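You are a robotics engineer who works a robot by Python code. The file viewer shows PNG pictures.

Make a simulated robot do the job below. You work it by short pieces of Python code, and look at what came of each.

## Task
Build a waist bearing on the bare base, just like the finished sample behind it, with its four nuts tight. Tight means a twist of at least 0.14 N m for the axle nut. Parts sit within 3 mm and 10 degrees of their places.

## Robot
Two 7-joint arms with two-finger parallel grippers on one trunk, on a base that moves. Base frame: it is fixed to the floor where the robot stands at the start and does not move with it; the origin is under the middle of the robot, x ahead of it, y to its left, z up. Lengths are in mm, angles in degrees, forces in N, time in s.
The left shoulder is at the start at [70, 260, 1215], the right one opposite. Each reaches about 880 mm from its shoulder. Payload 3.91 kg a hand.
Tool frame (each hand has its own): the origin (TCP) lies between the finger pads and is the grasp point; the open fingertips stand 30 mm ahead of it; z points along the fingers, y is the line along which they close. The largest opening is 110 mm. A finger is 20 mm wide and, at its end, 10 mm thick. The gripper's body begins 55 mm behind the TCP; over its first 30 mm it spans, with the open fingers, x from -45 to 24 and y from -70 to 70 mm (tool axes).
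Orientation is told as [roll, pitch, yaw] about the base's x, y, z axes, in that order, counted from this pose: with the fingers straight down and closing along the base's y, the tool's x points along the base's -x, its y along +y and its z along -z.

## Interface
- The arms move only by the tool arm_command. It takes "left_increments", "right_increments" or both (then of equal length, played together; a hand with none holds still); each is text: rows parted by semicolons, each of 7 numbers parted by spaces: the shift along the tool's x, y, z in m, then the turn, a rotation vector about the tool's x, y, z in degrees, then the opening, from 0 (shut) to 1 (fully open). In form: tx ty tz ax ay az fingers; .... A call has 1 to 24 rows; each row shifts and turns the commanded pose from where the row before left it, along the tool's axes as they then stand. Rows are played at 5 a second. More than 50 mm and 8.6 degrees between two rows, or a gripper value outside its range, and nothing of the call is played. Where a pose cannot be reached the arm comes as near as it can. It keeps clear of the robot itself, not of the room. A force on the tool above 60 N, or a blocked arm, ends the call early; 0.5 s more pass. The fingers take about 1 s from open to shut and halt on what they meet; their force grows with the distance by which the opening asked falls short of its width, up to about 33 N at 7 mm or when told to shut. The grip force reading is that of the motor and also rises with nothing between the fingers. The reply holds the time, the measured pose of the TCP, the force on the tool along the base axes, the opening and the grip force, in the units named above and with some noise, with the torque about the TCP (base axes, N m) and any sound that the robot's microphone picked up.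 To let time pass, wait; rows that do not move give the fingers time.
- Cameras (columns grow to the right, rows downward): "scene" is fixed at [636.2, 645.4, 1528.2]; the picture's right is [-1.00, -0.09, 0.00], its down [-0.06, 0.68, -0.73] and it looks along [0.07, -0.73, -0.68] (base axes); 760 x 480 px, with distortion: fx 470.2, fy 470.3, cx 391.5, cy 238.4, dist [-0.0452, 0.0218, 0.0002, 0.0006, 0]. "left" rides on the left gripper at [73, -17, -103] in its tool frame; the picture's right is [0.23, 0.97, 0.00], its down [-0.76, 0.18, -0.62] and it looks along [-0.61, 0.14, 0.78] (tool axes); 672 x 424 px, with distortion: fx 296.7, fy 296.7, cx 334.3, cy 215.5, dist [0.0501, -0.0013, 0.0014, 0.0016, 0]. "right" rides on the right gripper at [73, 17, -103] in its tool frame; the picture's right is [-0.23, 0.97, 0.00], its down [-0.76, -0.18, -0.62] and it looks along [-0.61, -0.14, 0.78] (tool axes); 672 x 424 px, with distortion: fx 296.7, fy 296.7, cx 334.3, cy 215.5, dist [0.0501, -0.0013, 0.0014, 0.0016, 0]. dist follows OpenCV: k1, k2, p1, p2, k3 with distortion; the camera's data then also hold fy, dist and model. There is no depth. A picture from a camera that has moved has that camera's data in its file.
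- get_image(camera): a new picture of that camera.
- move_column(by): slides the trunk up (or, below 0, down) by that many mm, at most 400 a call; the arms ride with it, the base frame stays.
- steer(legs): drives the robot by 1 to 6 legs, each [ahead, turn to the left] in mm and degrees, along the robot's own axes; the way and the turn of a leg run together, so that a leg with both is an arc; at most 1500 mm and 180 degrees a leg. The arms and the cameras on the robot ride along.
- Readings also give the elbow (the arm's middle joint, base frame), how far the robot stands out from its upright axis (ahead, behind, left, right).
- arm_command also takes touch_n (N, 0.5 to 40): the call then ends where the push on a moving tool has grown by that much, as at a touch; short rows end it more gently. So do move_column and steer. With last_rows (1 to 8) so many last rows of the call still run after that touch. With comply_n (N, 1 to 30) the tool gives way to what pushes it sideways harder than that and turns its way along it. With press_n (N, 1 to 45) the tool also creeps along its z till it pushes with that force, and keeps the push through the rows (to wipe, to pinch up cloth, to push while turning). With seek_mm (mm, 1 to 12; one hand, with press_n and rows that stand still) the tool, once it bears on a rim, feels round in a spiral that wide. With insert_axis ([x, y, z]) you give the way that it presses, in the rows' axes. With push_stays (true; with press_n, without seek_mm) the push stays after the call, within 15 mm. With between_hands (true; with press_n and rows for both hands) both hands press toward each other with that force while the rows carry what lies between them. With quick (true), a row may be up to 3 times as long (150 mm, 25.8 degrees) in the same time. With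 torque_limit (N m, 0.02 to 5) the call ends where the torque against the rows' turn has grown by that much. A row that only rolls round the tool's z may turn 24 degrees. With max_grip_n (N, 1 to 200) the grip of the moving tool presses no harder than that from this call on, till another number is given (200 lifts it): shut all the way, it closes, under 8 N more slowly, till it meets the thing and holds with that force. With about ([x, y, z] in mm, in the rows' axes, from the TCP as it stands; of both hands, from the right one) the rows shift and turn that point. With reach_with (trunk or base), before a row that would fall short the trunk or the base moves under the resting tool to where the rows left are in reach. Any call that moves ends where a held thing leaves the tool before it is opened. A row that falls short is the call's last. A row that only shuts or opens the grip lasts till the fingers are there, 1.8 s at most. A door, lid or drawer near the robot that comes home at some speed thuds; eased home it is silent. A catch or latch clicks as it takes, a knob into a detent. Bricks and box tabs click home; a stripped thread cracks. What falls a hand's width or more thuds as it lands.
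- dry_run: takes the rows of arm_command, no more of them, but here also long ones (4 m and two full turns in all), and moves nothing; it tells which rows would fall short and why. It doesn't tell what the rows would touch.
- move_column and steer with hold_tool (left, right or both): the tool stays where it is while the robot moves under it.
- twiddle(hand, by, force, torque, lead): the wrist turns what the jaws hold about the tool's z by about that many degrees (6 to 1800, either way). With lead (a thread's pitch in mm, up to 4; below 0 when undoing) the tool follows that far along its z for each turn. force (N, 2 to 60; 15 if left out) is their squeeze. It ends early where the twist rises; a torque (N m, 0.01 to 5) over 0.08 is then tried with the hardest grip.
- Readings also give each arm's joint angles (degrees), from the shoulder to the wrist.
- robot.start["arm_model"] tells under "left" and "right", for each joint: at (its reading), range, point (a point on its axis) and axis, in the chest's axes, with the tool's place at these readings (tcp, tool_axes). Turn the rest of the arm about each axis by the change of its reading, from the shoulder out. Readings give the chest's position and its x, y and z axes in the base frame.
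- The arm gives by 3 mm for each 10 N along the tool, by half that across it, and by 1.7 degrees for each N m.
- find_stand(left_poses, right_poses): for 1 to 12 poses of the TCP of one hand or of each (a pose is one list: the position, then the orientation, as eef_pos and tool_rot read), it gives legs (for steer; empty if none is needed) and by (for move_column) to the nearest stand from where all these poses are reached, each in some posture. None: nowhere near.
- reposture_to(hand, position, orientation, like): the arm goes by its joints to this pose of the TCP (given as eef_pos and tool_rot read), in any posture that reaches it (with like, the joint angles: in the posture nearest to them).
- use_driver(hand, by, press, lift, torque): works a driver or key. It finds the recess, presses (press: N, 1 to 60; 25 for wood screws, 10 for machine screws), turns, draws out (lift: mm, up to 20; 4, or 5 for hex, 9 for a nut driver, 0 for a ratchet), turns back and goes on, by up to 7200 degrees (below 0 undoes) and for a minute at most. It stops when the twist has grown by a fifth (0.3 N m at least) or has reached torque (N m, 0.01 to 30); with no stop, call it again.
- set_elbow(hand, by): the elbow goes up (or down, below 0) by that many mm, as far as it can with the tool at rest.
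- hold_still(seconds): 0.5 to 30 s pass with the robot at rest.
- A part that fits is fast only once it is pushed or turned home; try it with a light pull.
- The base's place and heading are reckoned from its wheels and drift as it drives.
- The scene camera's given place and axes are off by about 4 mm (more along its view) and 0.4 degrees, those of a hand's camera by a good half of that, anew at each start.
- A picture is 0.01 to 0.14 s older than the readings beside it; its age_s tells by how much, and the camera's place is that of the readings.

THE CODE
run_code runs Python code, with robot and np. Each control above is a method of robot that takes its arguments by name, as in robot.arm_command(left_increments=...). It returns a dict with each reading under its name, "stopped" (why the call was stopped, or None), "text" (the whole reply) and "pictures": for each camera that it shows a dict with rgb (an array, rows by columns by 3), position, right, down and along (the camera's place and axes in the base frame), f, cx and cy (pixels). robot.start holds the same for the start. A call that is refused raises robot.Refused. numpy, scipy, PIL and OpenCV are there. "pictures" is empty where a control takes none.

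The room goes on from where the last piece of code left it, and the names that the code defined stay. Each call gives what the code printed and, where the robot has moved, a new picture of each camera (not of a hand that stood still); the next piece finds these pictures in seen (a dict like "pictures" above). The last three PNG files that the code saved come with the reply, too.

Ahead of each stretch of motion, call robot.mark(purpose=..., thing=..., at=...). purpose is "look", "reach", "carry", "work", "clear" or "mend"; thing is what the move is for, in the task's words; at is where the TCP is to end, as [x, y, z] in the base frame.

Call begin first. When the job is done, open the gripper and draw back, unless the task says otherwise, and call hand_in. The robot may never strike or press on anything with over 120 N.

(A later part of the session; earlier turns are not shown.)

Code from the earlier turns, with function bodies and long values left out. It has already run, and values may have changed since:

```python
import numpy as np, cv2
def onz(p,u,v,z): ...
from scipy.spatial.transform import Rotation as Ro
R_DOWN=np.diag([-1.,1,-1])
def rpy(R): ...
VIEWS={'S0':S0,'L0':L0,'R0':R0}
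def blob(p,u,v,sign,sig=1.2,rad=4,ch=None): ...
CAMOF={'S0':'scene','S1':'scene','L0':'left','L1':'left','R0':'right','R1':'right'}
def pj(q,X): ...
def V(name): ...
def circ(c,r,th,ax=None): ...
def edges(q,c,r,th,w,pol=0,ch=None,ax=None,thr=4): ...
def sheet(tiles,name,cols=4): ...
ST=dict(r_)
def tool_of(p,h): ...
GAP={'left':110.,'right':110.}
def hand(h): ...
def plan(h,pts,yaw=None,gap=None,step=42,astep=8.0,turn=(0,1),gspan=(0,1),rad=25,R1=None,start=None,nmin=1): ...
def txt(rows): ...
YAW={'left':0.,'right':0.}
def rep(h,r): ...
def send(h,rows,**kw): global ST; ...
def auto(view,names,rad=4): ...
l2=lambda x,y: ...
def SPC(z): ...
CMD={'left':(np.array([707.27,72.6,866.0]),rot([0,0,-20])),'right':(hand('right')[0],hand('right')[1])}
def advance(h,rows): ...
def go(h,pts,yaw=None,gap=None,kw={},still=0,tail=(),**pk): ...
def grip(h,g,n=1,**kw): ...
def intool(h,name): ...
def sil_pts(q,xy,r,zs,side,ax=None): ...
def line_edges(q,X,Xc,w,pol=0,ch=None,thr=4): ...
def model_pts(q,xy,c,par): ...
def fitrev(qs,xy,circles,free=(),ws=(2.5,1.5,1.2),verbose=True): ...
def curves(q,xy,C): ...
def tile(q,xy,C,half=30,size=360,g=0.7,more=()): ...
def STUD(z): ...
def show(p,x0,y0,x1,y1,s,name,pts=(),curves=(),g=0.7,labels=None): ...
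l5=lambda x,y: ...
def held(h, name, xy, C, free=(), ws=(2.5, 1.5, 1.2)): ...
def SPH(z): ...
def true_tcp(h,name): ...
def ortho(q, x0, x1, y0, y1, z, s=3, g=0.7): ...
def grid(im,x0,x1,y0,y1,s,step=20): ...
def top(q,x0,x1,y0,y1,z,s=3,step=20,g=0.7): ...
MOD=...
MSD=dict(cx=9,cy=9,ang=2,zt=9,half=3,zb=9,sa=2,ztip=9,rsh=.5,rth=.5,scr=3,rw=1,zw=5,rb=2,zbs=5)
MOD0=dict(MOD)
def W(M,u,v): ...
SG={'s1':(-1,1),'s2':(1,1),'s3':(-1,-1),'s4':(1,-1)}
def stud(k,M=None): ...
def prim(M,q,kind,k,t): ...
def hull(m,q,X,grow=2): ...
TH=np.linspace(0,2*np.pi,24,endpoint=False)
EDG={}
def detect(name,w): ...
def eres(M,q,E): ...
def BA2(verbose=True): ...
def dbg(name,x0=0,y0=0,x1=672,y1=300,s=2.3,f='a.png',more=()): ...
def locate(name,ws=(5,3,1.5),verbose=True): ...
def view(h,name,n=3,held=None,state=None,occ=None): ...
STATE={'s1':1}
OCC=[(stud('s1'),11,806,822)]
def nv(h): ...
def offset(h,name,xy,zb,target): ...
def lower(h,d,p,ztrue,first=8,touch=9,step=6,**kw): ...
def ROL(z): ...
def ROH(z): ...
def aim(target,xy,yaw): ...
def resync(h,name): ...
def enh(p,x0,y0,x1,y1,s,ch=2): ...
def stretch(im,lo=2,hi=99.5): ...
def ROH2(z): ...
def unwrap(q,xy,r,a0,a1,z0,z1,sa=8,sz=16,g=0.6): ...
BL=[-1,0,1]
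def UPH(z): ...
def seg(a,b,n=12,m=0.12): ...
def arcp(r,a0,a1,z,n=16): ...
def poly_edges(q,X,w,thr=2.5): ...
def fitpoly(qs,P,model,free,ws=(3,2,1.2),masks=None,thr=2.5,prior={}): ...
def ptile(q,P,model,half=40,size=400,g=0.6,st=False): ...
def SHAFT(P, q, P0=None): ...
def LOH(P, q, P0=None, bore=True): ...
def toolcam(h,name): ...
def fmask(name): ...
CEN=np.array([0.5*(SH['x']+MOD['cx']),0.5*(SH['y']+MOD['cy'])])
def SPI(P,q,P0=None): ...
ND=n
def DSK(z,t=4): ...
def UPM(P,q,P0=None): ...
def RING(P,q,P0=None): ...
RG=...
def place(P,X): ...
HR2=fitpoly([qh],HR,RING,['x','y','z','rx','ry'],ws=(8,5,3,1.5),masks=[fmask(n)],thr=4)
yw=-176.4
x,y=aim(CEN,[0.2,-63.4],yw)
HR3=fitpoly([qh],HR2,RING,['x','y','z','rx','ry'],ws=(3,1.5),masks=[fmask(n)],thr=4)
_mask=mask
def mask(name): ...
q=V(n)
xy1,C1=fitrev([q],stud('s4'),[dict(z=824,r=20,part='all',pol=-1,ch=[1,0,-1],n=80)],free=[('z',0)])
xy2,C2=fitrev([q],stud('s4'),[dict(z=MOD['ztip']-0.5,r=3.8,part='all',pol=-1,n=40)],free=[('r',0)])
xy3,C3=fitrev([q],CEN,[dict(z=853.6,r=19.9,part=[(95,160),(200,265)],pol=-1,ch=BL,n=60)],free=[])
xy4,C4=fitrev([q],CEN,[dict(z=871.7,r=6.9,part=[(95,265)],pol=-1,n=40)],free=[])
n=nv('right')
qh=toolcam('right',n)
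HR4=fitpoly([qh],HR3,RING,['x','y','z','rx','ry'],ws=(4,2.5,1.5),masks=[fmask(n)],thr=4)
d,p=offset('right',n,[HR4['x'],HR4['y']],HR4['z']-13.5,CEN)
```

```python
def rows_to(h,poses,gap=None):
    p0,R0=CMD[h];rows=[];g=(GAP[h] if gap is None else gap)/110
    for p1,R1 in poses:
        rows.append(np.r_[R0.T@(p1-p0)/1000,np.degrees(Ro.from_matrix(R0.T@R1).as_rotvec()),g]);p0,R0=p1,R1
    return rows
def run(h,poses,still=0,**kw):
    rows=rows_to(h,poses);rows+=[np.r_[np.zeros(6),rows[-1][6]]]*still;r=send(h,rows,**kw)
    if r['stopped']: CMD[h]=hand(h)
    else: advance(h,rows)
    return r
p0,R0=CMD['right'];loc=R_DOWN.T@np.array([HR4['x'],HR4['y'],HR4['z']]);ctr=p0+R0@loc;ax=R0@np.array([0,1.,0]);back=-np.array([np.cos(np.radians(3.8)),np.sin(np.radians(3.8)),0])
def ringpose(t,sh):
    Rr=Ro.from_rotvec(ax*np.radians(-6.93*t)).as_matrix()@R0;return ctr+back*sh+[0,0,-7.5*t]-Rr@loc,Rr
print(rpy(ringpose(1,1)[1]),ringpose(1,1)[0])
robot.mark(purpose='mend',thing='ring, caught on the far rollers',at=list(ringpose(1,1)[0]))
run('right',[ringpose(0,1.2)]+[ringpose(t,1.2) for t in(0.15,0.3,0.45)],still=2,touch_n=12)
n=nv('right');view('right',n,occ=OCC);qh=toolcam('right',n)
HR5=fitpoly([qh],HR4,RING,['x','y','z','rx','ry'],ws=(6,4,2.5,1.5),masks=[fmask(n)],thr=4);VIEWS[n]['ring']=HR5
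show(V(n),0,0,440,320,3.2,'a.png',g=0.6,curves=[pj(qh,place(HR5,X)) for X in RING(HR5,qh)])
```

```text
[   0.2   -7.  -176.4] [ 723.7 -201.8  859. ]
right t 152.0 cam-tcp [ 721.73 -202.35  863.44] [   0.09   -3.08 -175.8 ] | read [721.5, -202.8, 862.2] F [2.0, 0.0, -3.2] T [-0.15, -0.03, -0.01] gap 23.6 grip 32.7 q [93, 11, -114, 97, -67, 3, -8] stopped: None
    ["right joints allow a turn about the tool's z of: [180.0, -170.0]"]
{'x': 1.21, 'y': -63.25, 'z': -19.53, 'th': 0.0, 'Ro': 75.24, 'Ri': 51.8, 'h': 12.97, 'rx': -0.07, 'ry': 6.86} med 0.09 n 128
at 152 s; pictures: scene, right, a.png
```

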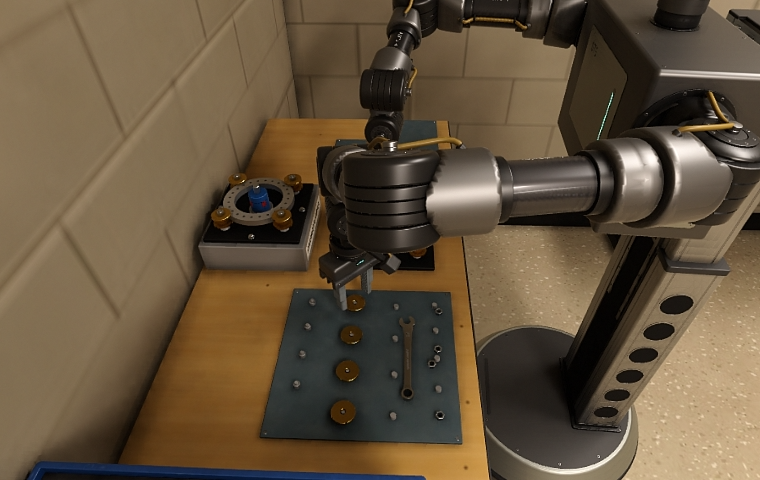

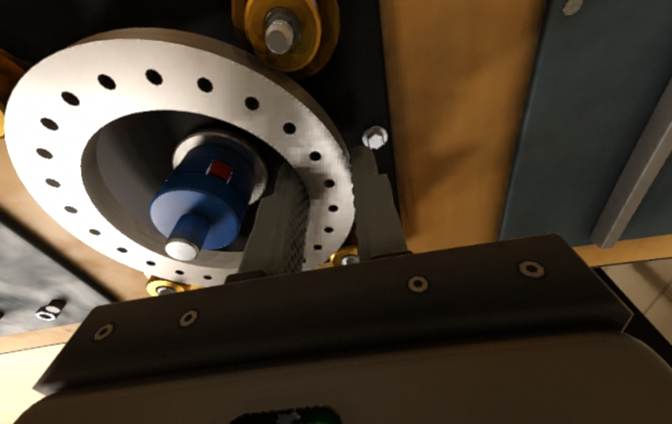

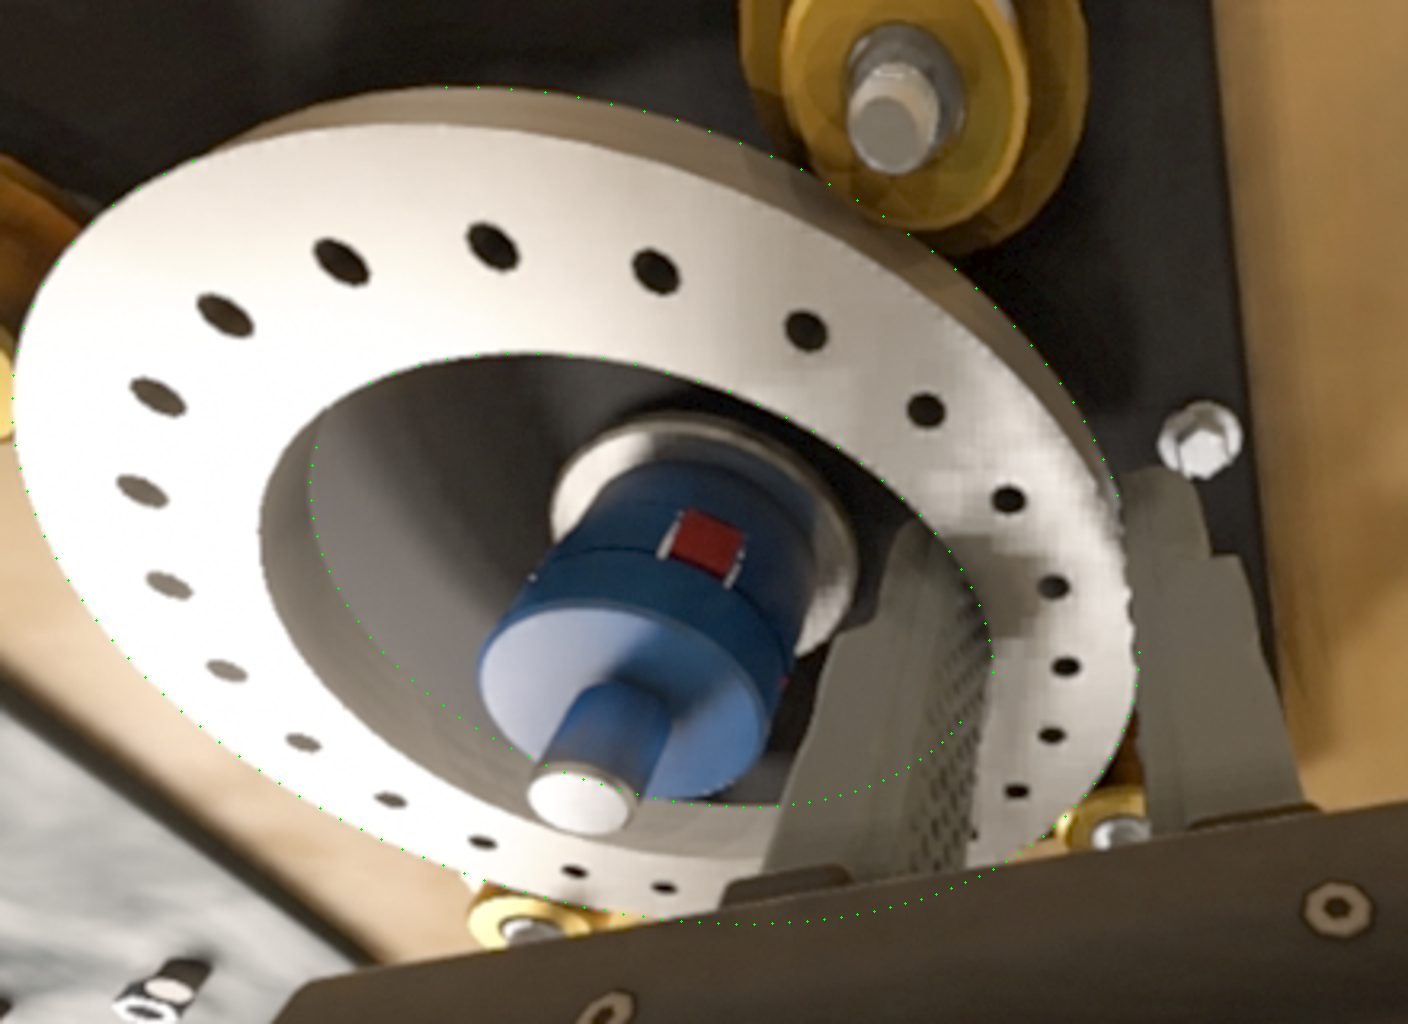

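```python
pe,Re=ringpose(0.99,0.8)
run('right',[ringpose(0.62,1.1),ringpose(0.8,1.0),ringpose(0.99,0.8),(pe+[0,0,-1.3],Re),(pe+[0,0,-2.4],Re)],still=2,touch_n=9)
n=nv('right');view('right',n,occ=OCC);qh=toolcam('right',n)
HR6=fitpoly([qh],HR5,RING,['x','y','z','rx','ry'],ws=(6,4,2.5,1.5),masks=[fmask(n)],thr=4);VIEWS[n]['ring']=HR6
p,R=locate(n);q=V(n)
PW=fitpoly([q],dict(RG,x=CEN[0],y=CEN[1],z=838.5,rx=0.,ry=0.),RING,['x','y','z','rx','ry'],ws=(8,5,3,1.5),masks=[fmask(n)],thr=4)
show(V(n),0,0,440,320,3.2,'a.png',g=0.6,curves=[pj(q,place(PW,X)) for X in RING(PW,q)])
```

```text
right t 153.6 cam-tcp [ 723.02 -202.21  858.21] [  -0.29   -6.9  -175.95] | read [722.8, -201.5, 857.8] F [0.5, 0.9, 2.8] T [-0.13, 0.11, 0.01] gap 23.4 grip 32.8 q [92, 10, -114, 93, -68, 8, -11] stopped: None
    ["right joints allow a turn about the tool's z of: [180.0, -170.0]"]
{'x': 1.22, 'y': -63.29, 'z': -19.54, 'th': 0.0, 'Ro': 75.24, 'Ri': 51.8, 'h': 12.97, 'rx': -0.07, 'ry': 6.78} med 0.07 n 119
R48 n 23 med 0.13 extra [ 0.79 -0.58 -0.29 -0.01 -0.01  0.11] sd [0.72 0.43 1.11] tcp [ 723.8  -202.97  857.9 ] [  -0.28   -6.9  -175.85]
{'x': 716.8, 'y': -139.59, 'z': 838.5, 'th': 0.0, 'Ro': 75.24, 'Ri': 51.8, 'h': 12.97, 'rx': 0.0, 'ry': 0.0} med 0.00 n 5
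at 154 s; pictures: scene, right, a.png
```

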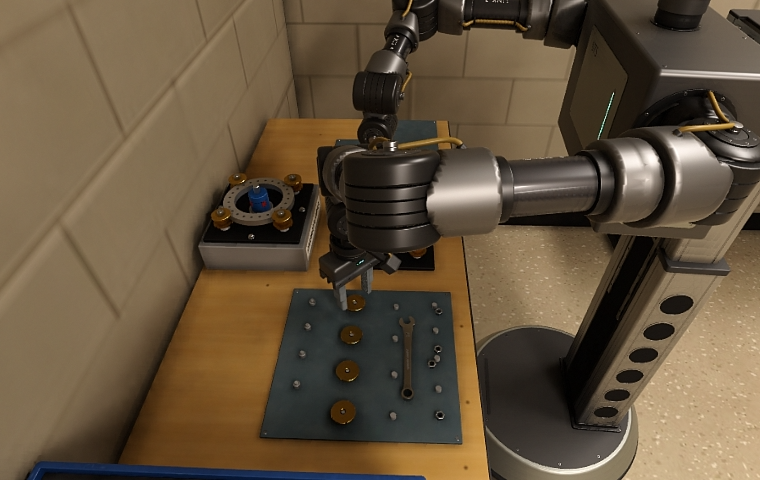

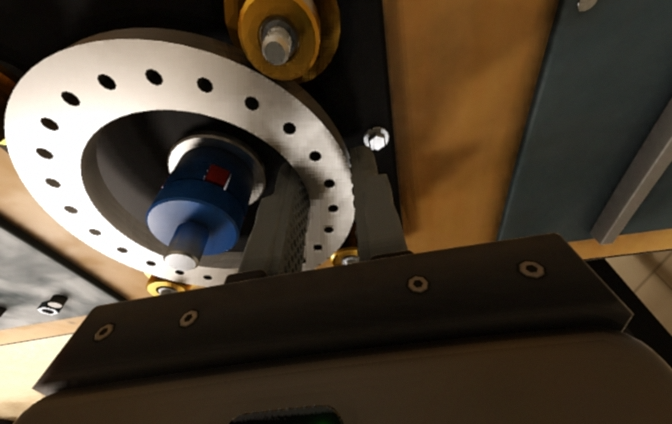

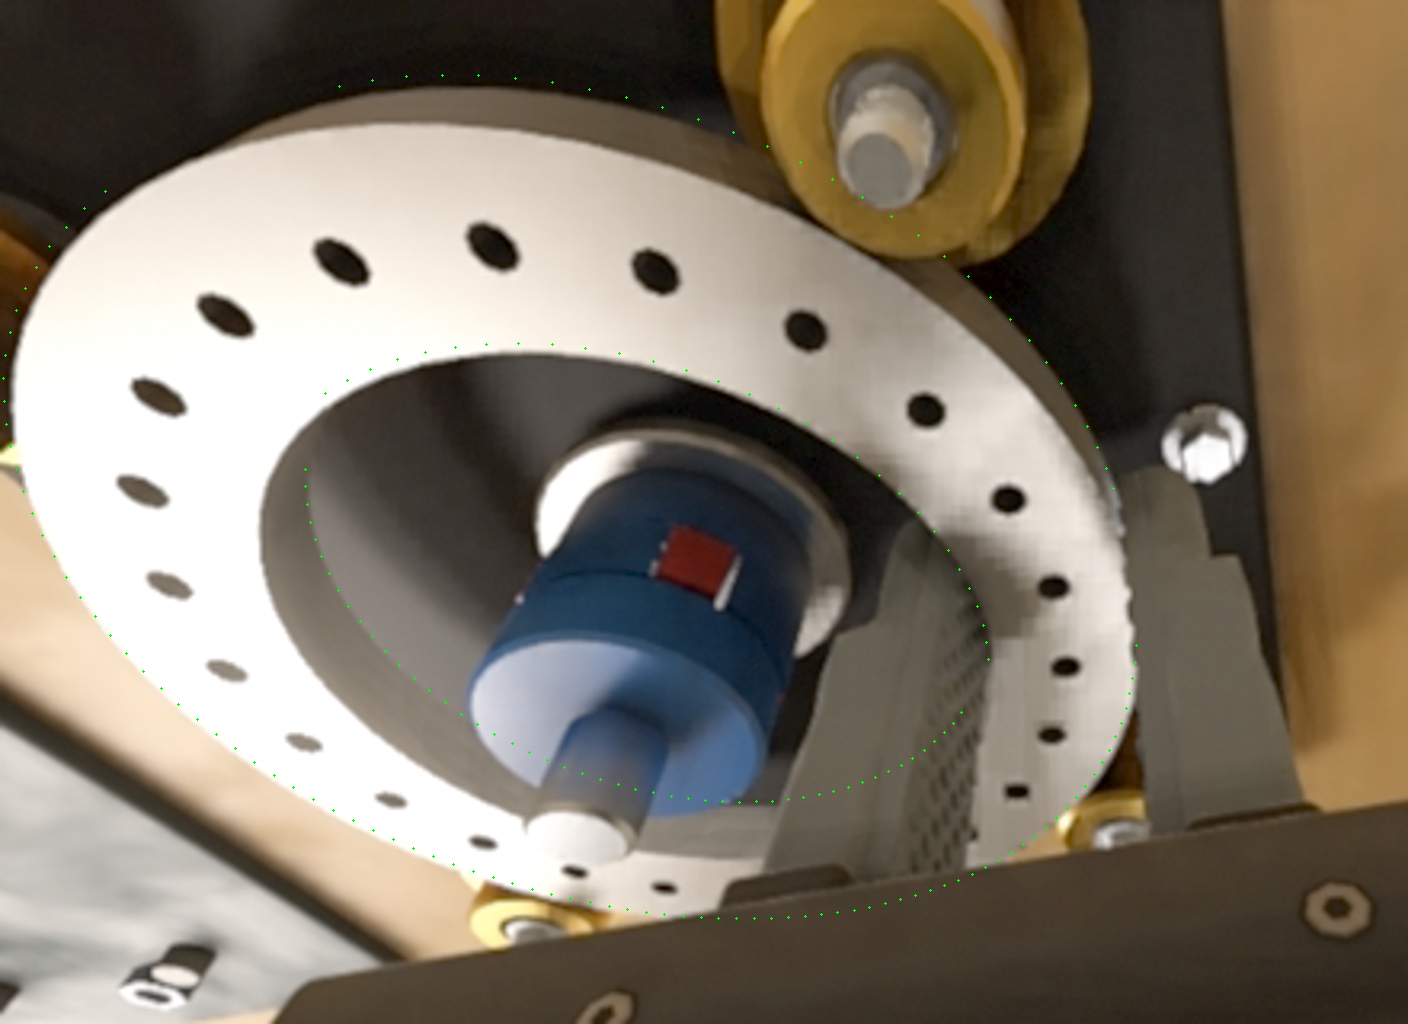

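```python
c0=CMD['right'][0]
robot.mark(purpose='clear',thing='ring',at=[650,-490,985])
grip('right',36)
go('right',[c0+[-4,0,34],[c0[0]-6,c0[1],935]],yaw=-176.2,turn=(0.35,1),step=30,rad=10)
n=nv('right');q=view('right',n,occ=OCC+[(CEN,77,824,840)]);locate(n);q=V(n)
PW=fitpoly([q],dict(RG,x=CEN[0],y=CEN[1],z=838.5,rx=0.,ry=0.),RING,['x','y','z','rx','ry'],ws=(6,4,2.5,1.5),masks=[fmask(n)],thr=4)
show(q,0,0,440,320,3.2,'a.png',g=0.6,curves=[pj(q,place(PW,X)) for X in RING(PW,q)])
go('right',[[690,-330,975],[650,-490,985]],yaw=-150,rad=50)
```

```text
right t 154.8 cam-tcp [ 723.17 -202.37  858.37] [  -0.18   -6.83 -176.03] | read [722.9, -201.6, 857.8] F [-0.2, 0.2, -0.3] T [0.03, 0.01, 0.04] gap 35.4 grip 0.1 q [92, 10, -114, 93, -68, 8, -11] stopped: None
    ["right joints allow a turn about the tool's z of: [180.0, -170.0]"]
right t 156.0 cam-tcp [ 715.26 -201.68  935.75] [  -0.27   -0.05 -176.05] | read [716.3, -202.6, 934.8] F [0.2, 0.2, 0.0] T [-0.04, 0.05, 0.01] gap 35.4 grip 0.0 q [103, 12, -113, 106, -67, 6, -1] stopped: None
    ["right joints allow a turn about the tool's z of: [170.0, -180.0]"]
R49 n 23 med 0.12 extra [ 2.13 -1.7  -0.59 -0.01 -0.01 -0.  ] sd [0.6  0.46 1.15] tcp [ 717.41 -203.4   935.14] [  -0.26   -0.04 -176.06]
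{'x': 716.02, 'y': -139.98, 'z': 839.52, 'th': 0.0, 'Ro': 75.24, 'Ri': 51.8, 'h': 12.97, 'rx': -0.11, 'ry': 0.05} med 0.08 n 158
right t 158.8 cam-tcp [ 647.22 -490.55  983.4 ] [  -0.16    0.12 -150.  ] | read [648.5, -491.6, 984.0] F [0.9, 0.6, -0.3] T [0.01, 0.02, 0.01] gap 35.4 grip 0.1 q [118, 58, -122, 127, -75, 7, -55] stopped: None
    ["right joints allow a turn about the tool's z of: [220.0, -110.0]"]
at 159 s; pictures: scene, right, a.png
```

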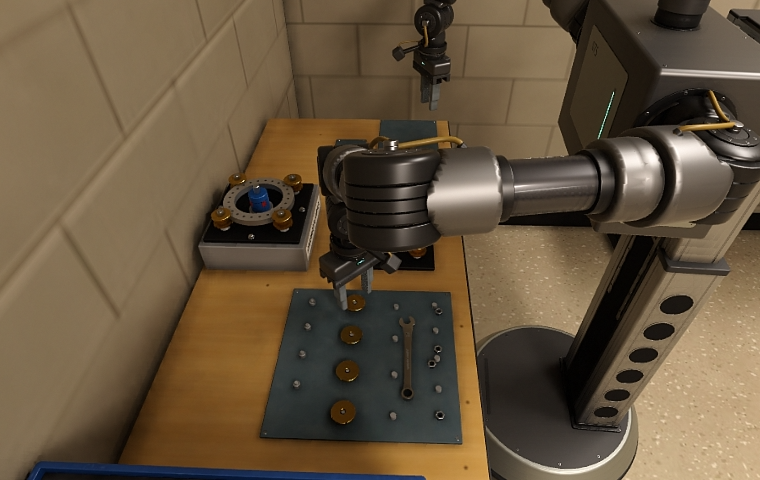

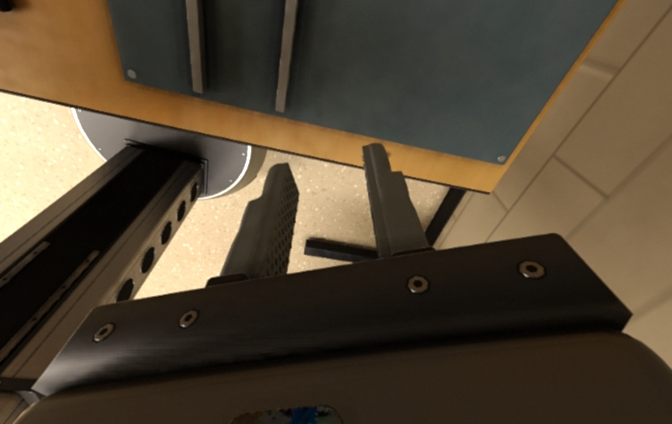

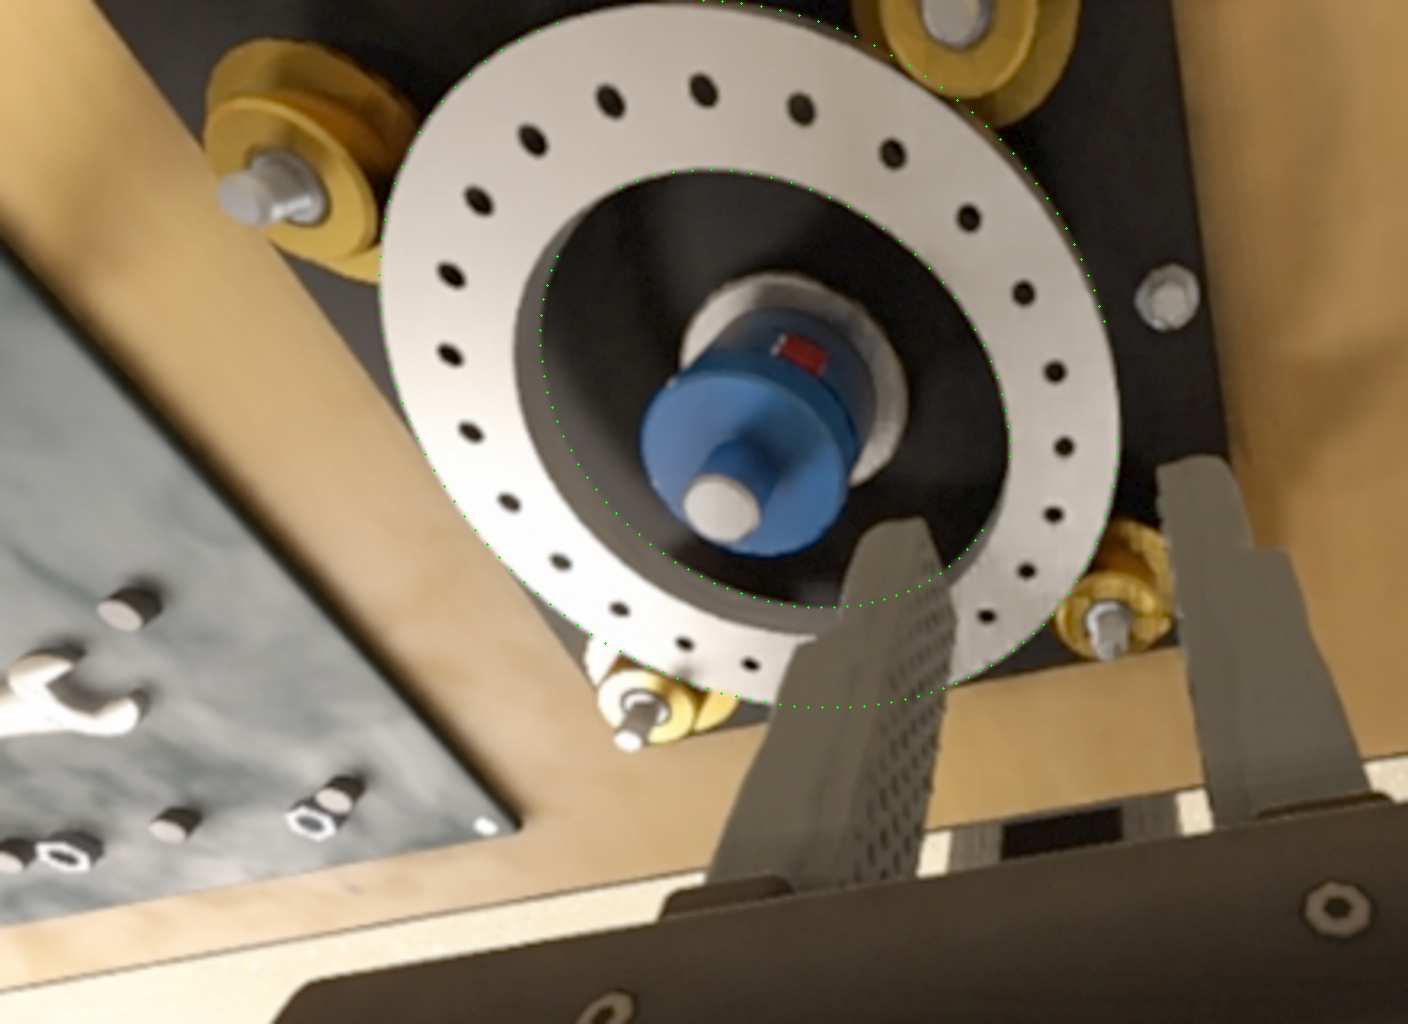

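```python
OCC.append((CEN,76,824,840))
p,R=true_tcp('left',ND);e=p-CMD['left'][0]
xy,C=fitrev([V(ND)],[763,69.1],DSK(818.2)[:1],free=[])
robot.mark(purpose='reach',thing='first top disc',at=[xy[0],xy[1],842])
go('left',[np.r_[xy,841.5]-e],step=10,still=1,tail=[0])
def DSH(z): return [dict(z=z-0.4,r=19.9,part=[(138,222)],pol=-1,ch=[1,0,-1],n=80),dict(z=z-3.4,r=19.95,part=[(-45,45)],pol=-1,ch=[1,0,-1],n=80)]
def disc_in_hand(n):
    xy,C,qh=held('left',n,[0,0],DSH(-24),free=[('z',1)],ws=(5,3,1.5))
    xy2,C2,qh=held('left',n,xy,DSH(-24)[:1],free=[('dz',0)],ws=(2,1.5))
    return xy,C,qh
n=nv('left');view('left',n,held=(20,22,30));NL=n
xy,C,qh=disc_in_hand(n);T=[tile(qh,xy,C,60,700)]
assert 38<ST['left_finger_gap']<41
x,y=aim(stud('s4'),xy,-41.2);c0=CMD['left'][0]
robot.mark(purpose='carry',thing='first top disc onto the far right axle',at=[x,y,868])
go('left',[[c0[0],c0[1],903],[x,y+8,908],[x,y,888]],yaw=-41.2,still=2,rad=20)
n=nv('left');view('left',n,held=(20,22,30));p,R=locate(n);dbg(n)
xyb,Cb_,qh=disc_in_hand(n);T.append(tile(qh,xy,C,60,700));sheet(T,'b.png',2)
d,p=offset('left',n,xy,-28,stud('s4'))
```

```text
xy 763.52 69.06 [z 817.8 r 19.90] med 0.20 n 42
left t 160.5 cam-tcp [762.83  68.63 840.78] [  0.37  -0.29 -41.63] | read [762.6, 69.6, 842.2] F [0.5, 0.3, 0.0] T [0.01, -0.04, -0.02] gap 38.8 grip 32.9 q [92, 20, -118, 94, -62, 0, 122] stopped: None
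    ["left joints allow a turn about the tool's z of: [300.0, -50.0]"]
xy 0.58 0.30 [z -24.4 r 19.90] [z -27.5 r 19.95] med 0.22 n 61
xy -5.10 -1.34 [z -16.9 r 19.90] med 0.11 n 31
left t 163.4 cam-tcp [ 779.85 -196.83  886.13] [  0.27  -0.19 -41.66] | read [780.9, -196.9, 887.6] F [-0.1, -0.2, -1.2] T [0.0, -0.01, -0.01] gap 38.8 grip 33.5 q [94, -20, -117, 55, -68, 18, 126] stopped: None
    ["left joints allow a turn about the tool's z of: [310.0, -60.0]"]
L51 n 24 med 0.06 extra [ 0.4  -0.5   0.73 -0.01  0.   -0.  ] sd [0.4  0.46 0.55] tcp [ 780.25 -197.35  886.86] [  0.26  -0.2  -41.66]
xy 2.82 1.00 [z -24.4 r 19.90] [z -33.0 r 19.95] med 0.15 n 27
xy 2.82 1.00 [z -24.4 r 19.90] med 0.00 n 3
part bottom at [ 781.04 -197.48  858.87] shift [ 2.35 -0.35] true-cmd [-2.51  0.33 -1.14]
at 163 s; pictures: scene, left, a.png, b.png
```

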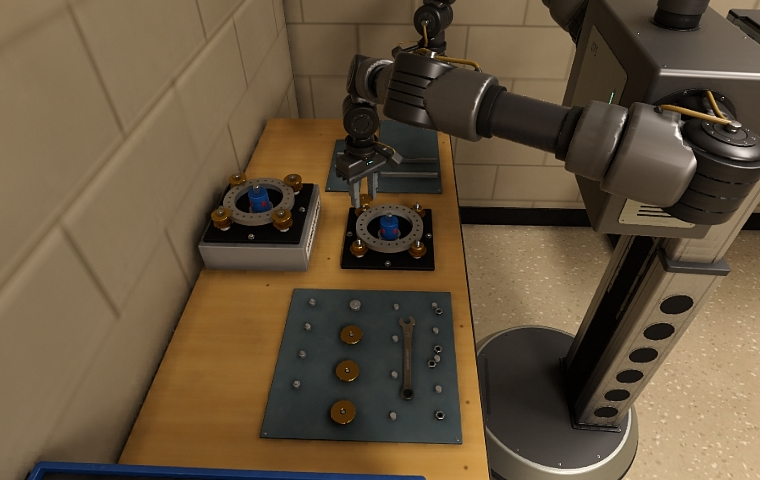

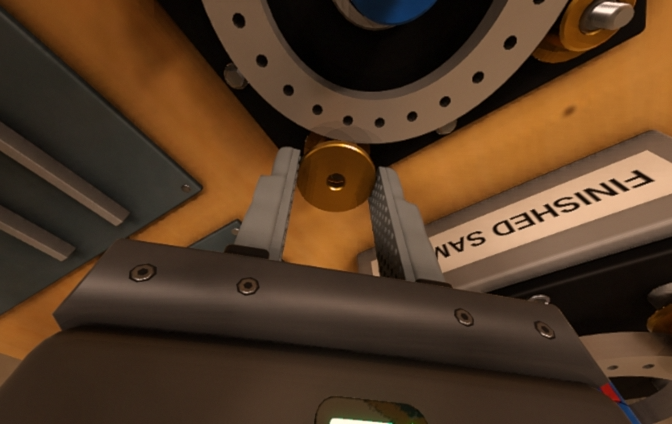

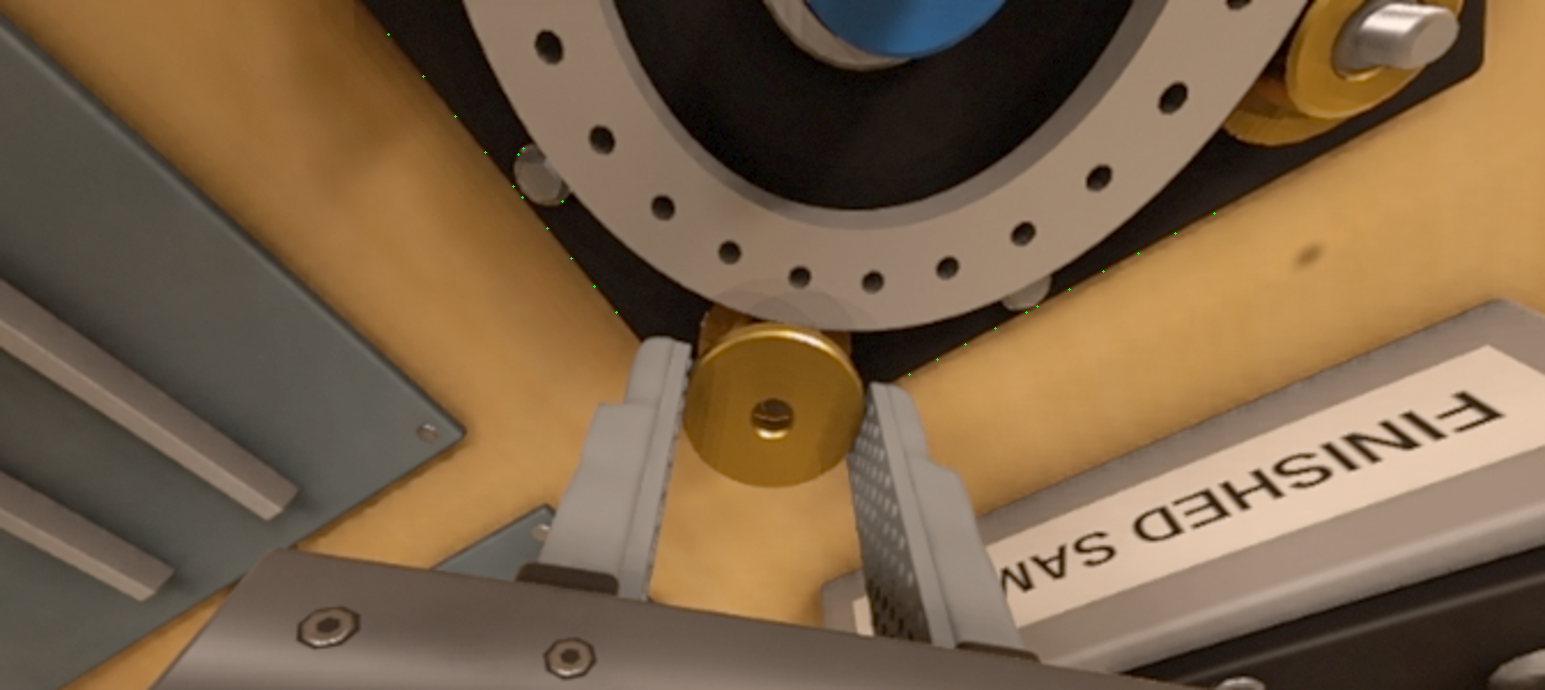

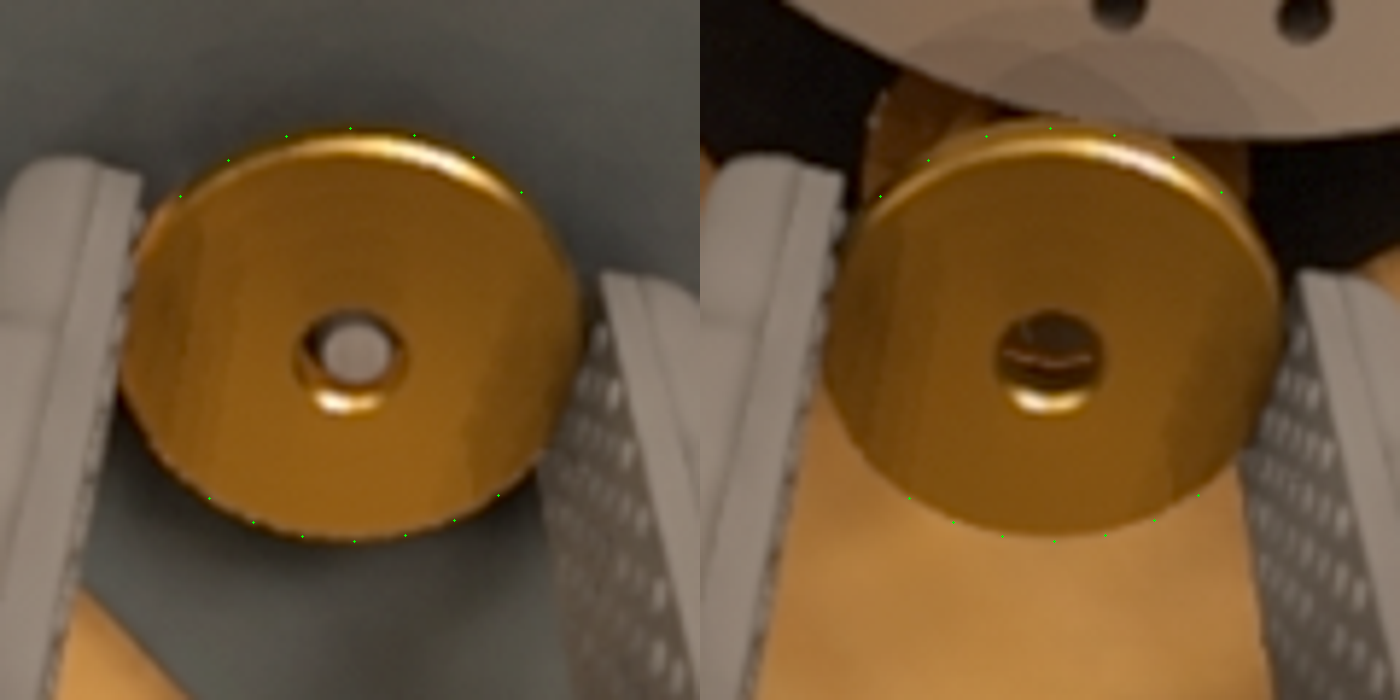

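```python
MOD.update(rcx=716.5,rcy=-139.7,rz=838.8,rph=3.8,rR=63.6,rh=2.5);MOD0.update(rcx=716.8,rcy=-139.6,rz=838.8,rph=3.8,rR=63.6,rh=2.5);MSD.update(rcx=.4,rcy=.4,rz=1.5,rph=5,rR=1,rh=.5)
_prim=prim
def hole(M,k):
    a=np.radians(M['rph']+15*k);return np.array([M['rcx']+M['rR']*np.cos(a),M['rcy']+M['rR']*np.sin(a),M['rz']])
def prim(M,q,kind,k,t):
    if kind=='hole': return circ(hole(M,k),M['rh'],t)
    return _prim(M,q,kind,k,t)
_detect=detect
def detect(name,w):
    _detect(name,w);p=VIEWS[name];st=p.get('state',{})
    if not st.get('ring'): return
    q=V(name);occ=p['occ'];p['occ']=[o for o in occ if o[3]>842];m=mask(name)
    for k in SG: hull(m,q,np.r_[circ(np.r_[stud(k),840],6.3,TH),circ(np.r_[stud(k),MOD['ztip']],5,TH)],1)
    p['occ']=[o for o in occ if o[3]>860];m2=mask(name);p['occ']=occ
    def add(kind,k,t,U,N,ok,mm,sd,mn=3):
        ui=np.clip(np.round(U).astype(int),0,[671,423]);Xc=(prim(MOD,q,kind,k,t)-q['position'])@q['R'].T
        ok=ok&(mm[ui[:,1],ui[:,0]]==0)&(Xc[:,2]>0.3*np.linalg.norm(Xc,axis=1))
        if ok.sum()>=mn: EDG[name].append((kind,k,t[ok],U[ok],N[ok],sd))
    t=np.linspace(0,2*np.pi,8,endpoint=False)
    for k in range(24): add('hole',k,t,*edges(q,hole(MOD,k),MOD['rh'],t,min(w,4),1,thr=5),m,0.7,6)
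    for k in SG:
        if st.get(k,0)>=4: continue
        s=stud(k)
        for side in(-1,1):
            tt=np.linspace(-6.5,-2,5);X=prim(MOD,q,'thr',(k,side),tt)
            if np.linalg.norm(np.diff(pj(q,X[[0,-1]]),axis=0))>4: add('thr',(k,side),tt,*line_edges(q,X,np.r_[s,X[0,2]],min(w,3),1,[1,0,-1],thr=3),m2,0.6)
STATE['ring']=1
for v in('R49',n): VIEWS[v]['state']['ring']=1
q=V('R49');ph=[]
for k in range(24):
    b_=blob(q,*pj(q,hole(MOD,k))[0],-1,2.2,7)
    if b_ and b_[2]>8:
        X=onz(q,b_[0],b_[1],839.5)[:2]-[716.0,-140.0];ph.append((np.degrees(np.arctan2(X[1],X[0]))%15,np.linalg.norm(X)))
ph=np.median(ph,0);print(ph);MOD['rph'],MOD['rR']=ph;MOD0['rph'],MOD0['rR']=ph
for v in('L32','L33','L36','L37','R39','R40','R41'): VIEWS[v]['state']['c']=1
auto(n,['k1'],6)
for w in(4,2):
    for v in('R49',n): detect(v,w)
    BA2(False)
print({k:round(v,2) for k,v in MOD.items()})
p,R=locate(n);dbg(n);locate('R49');dbg('R49',f='b.png')
d,p=offset('left',n,[0.1,0.15],-27,stud('s4'))
```

```text
[ 4.5 63.5]
{'cx': 716.7, 'cy': -139.15, 'ang': 3.82, 'zt': 806.73, 'half': 99.43, 'zb': 800.12, 'sa': 62.58, 'ztip': 853.32, 'rsh': 6.16, 'rth': 4.13, 'scr': 90.01, 'rw': 6.84, 'zw': 809.31, 'rb': 25.66, 'zbs': 814.1, 'rcx': 716.07, 'rcy': -139.79, 'rz': 839.58, 'rph': 4.58, 'rR': 63.41, 'rh': 2.38}
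L51 n 109 med 0.20 extra [ 0.57 -0.14  0.86 -0.04  0.02  0.03] sd [0.25 0.33 0.22] tcp [ 780.4  -197.    886.98] [  0.23  -0.2  -41.62]
R49 n 200 med 0.20 extra [ 1.54 -1.17 -0.92 -0.02 -0.02 -0.03] sd [0.36 0.33 0.23] tcp [ 716.84 -202.85  934.81] [  -0.25   -0.04 -176.09]
part bottom at [ 780.72 -196.93  859.98] shift [ 2.59 -0.5 ] true-cmd [-2.36  0.68 -1.02]
at 163 s; pictures: a.png, b.png
```

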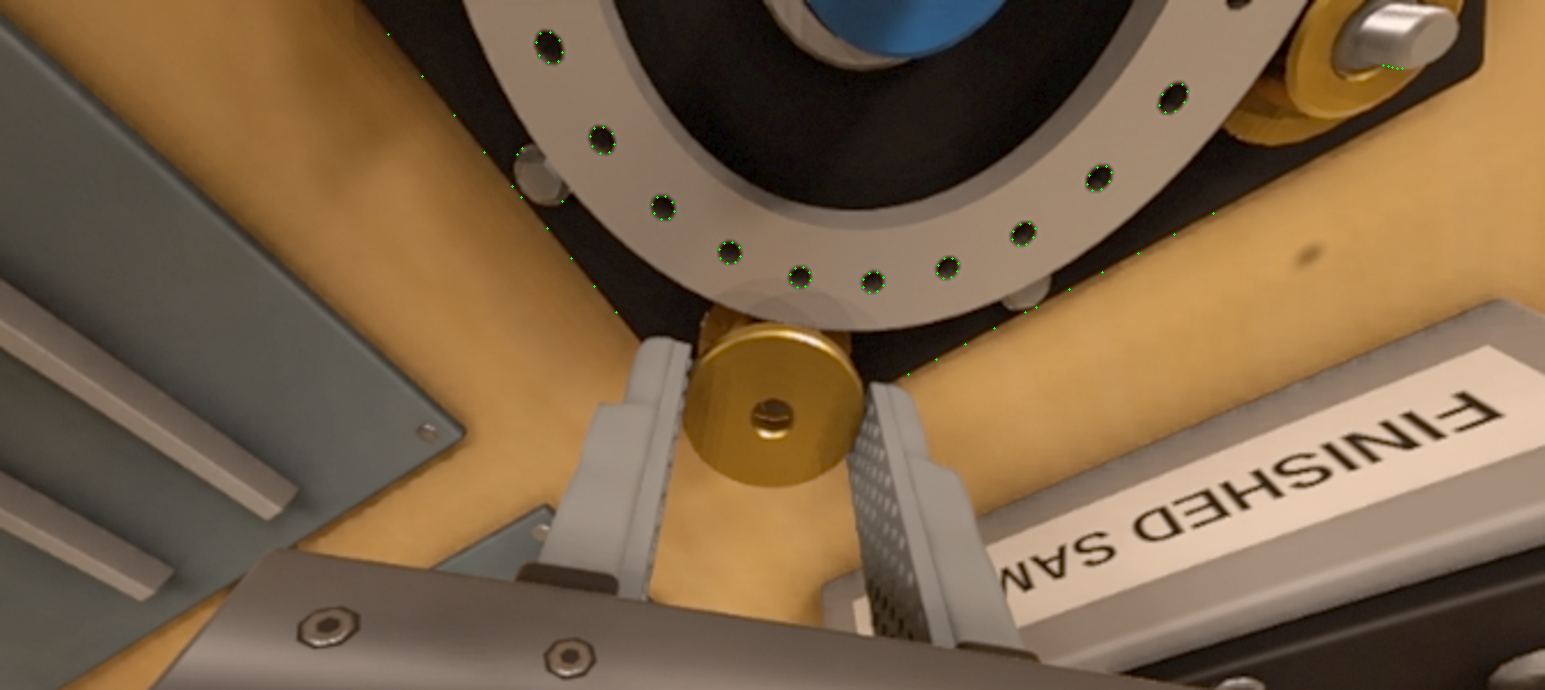

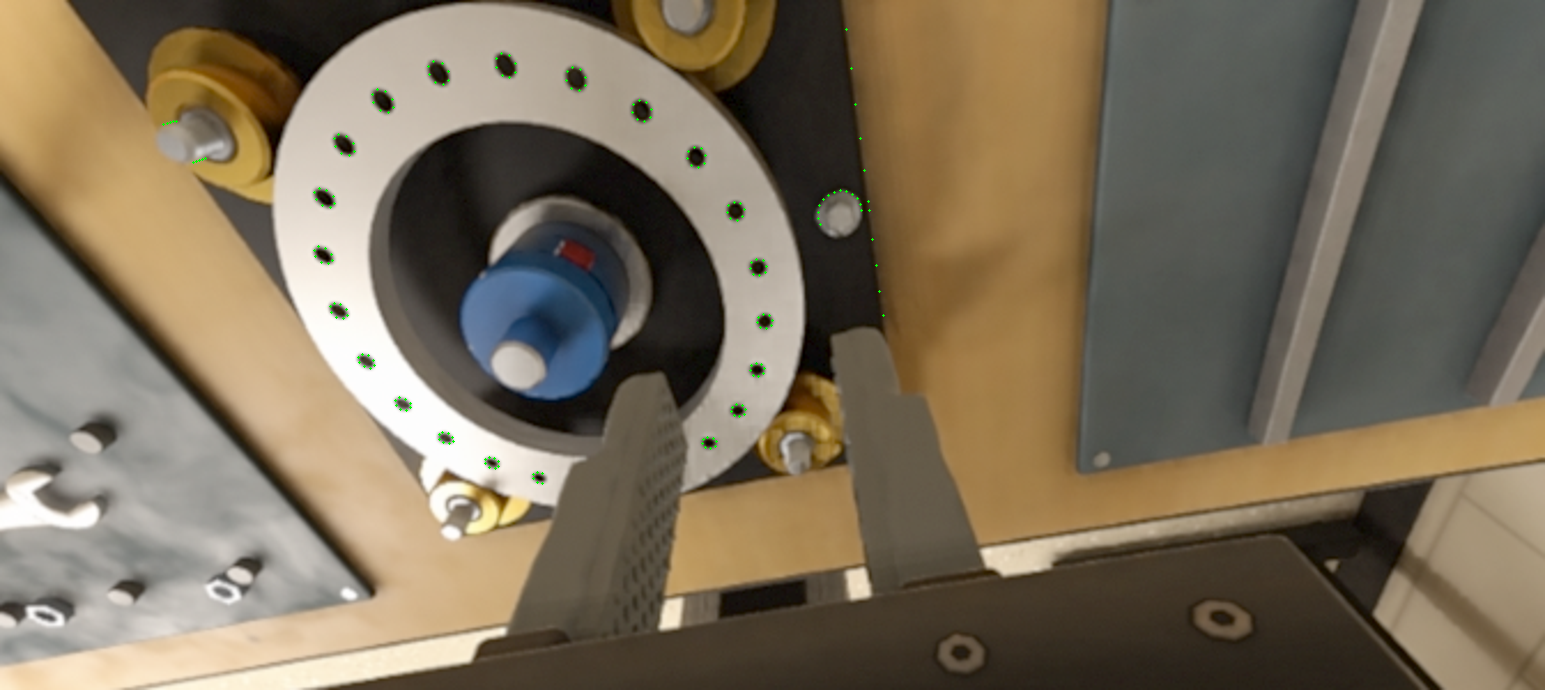

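```python
def trim(h,d,dz,xy,zb,target,held_):
    c0=CMD[h][0];go(h,[c0+[d[0],d[1],dz]],yaw=YAW[h],still=1)
    n=nv(h);view(h,n,held=held_);locate(n);return (n,)+offset(h,n,xy,zb,target)
n,d,p=trim('left',d,-3.5,[0.1,0.15],-27,stud('s4'),(20,22,30))
if np.linalg.norm(d)<1.0:
    lower('left',d*0.7,p,864.5,first=1.5,step=2.5,touch=5)
    n=nv('left');view('left',n,held=(20,22,30));p,R=locate(n)
    xy,C,qh=disc_in_hand(NL);sheet([tile(toolcam('left',n),xy,C,60,800)],'a.png')
```

```text
left t 164.0 cam-tcp [ 783.42 -198.48  884.15] [  0.32  -0.2  -41.66] | read [784.2, -198.2, 884.4] F [-0.5, 0.5, -1.1] T [-0.02, 0.02, 0.0] gap 38.8 grip 33.3 q [93, -21, -118, 53, -68, 19, 125] stopped: None
    ["left joints allow a turn about the tool's z of: [310.0, -60.0]"]
L52 n 110 med 0.21 extra [ 0.06  0.39 -0.34 -0.04  0.08  0.02] sd [0.37 0.32 0.26] tcp [ 783.35 -198.13  883.74] [  0.24  -0.16 -41.64]
part bottom at [ 783.66 -198.05  856.74] shift [-0.35  0.62] true-cmd [-2.    0.05 -0.76]
left t 166.8 cam-tcp [ 781.74 -198.49  869.03] [  0.33  -0.26 -41.61] | read [783.4, -198.1, 869.6] F [0.0, 0.6, 0.5] T [0.02, 0.02, 0.01] gap 38.8 grip 33.2 q [91, -21, -118, 52, -67, 18, 125] stopped: stopped in row 12 (left hand): the force on the tool changed by as much as was asked; the commanded pose now lies on the row's line, as far along as the tool got
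    ["left joints allow a turn about the tool's z of: [310.0, -60.0]", "stopped in row 12 (left hand): the force on the tool changed by as much as was asked; the commanded pose now lies on the row's line, as far along as the tool got"]
L53 n 105 med 0.23 extra [ 1.52  0.45 -0.06 -0.03  0.06  0.01] sd [0.28 0.28 0.22] tcp [ 783.16 -198.08  868.92] [  0.27  -0.24 -41.61]
xy 0.63 0.45 [z -24.4 r 19.90] [z -27.8 r 19.95] med 0.23 n 61
xy -4.11 -0.89 [z -18.1 r 19.90] med 0.07 n 31
at 167 s; pictures: scene, left, a.png
```

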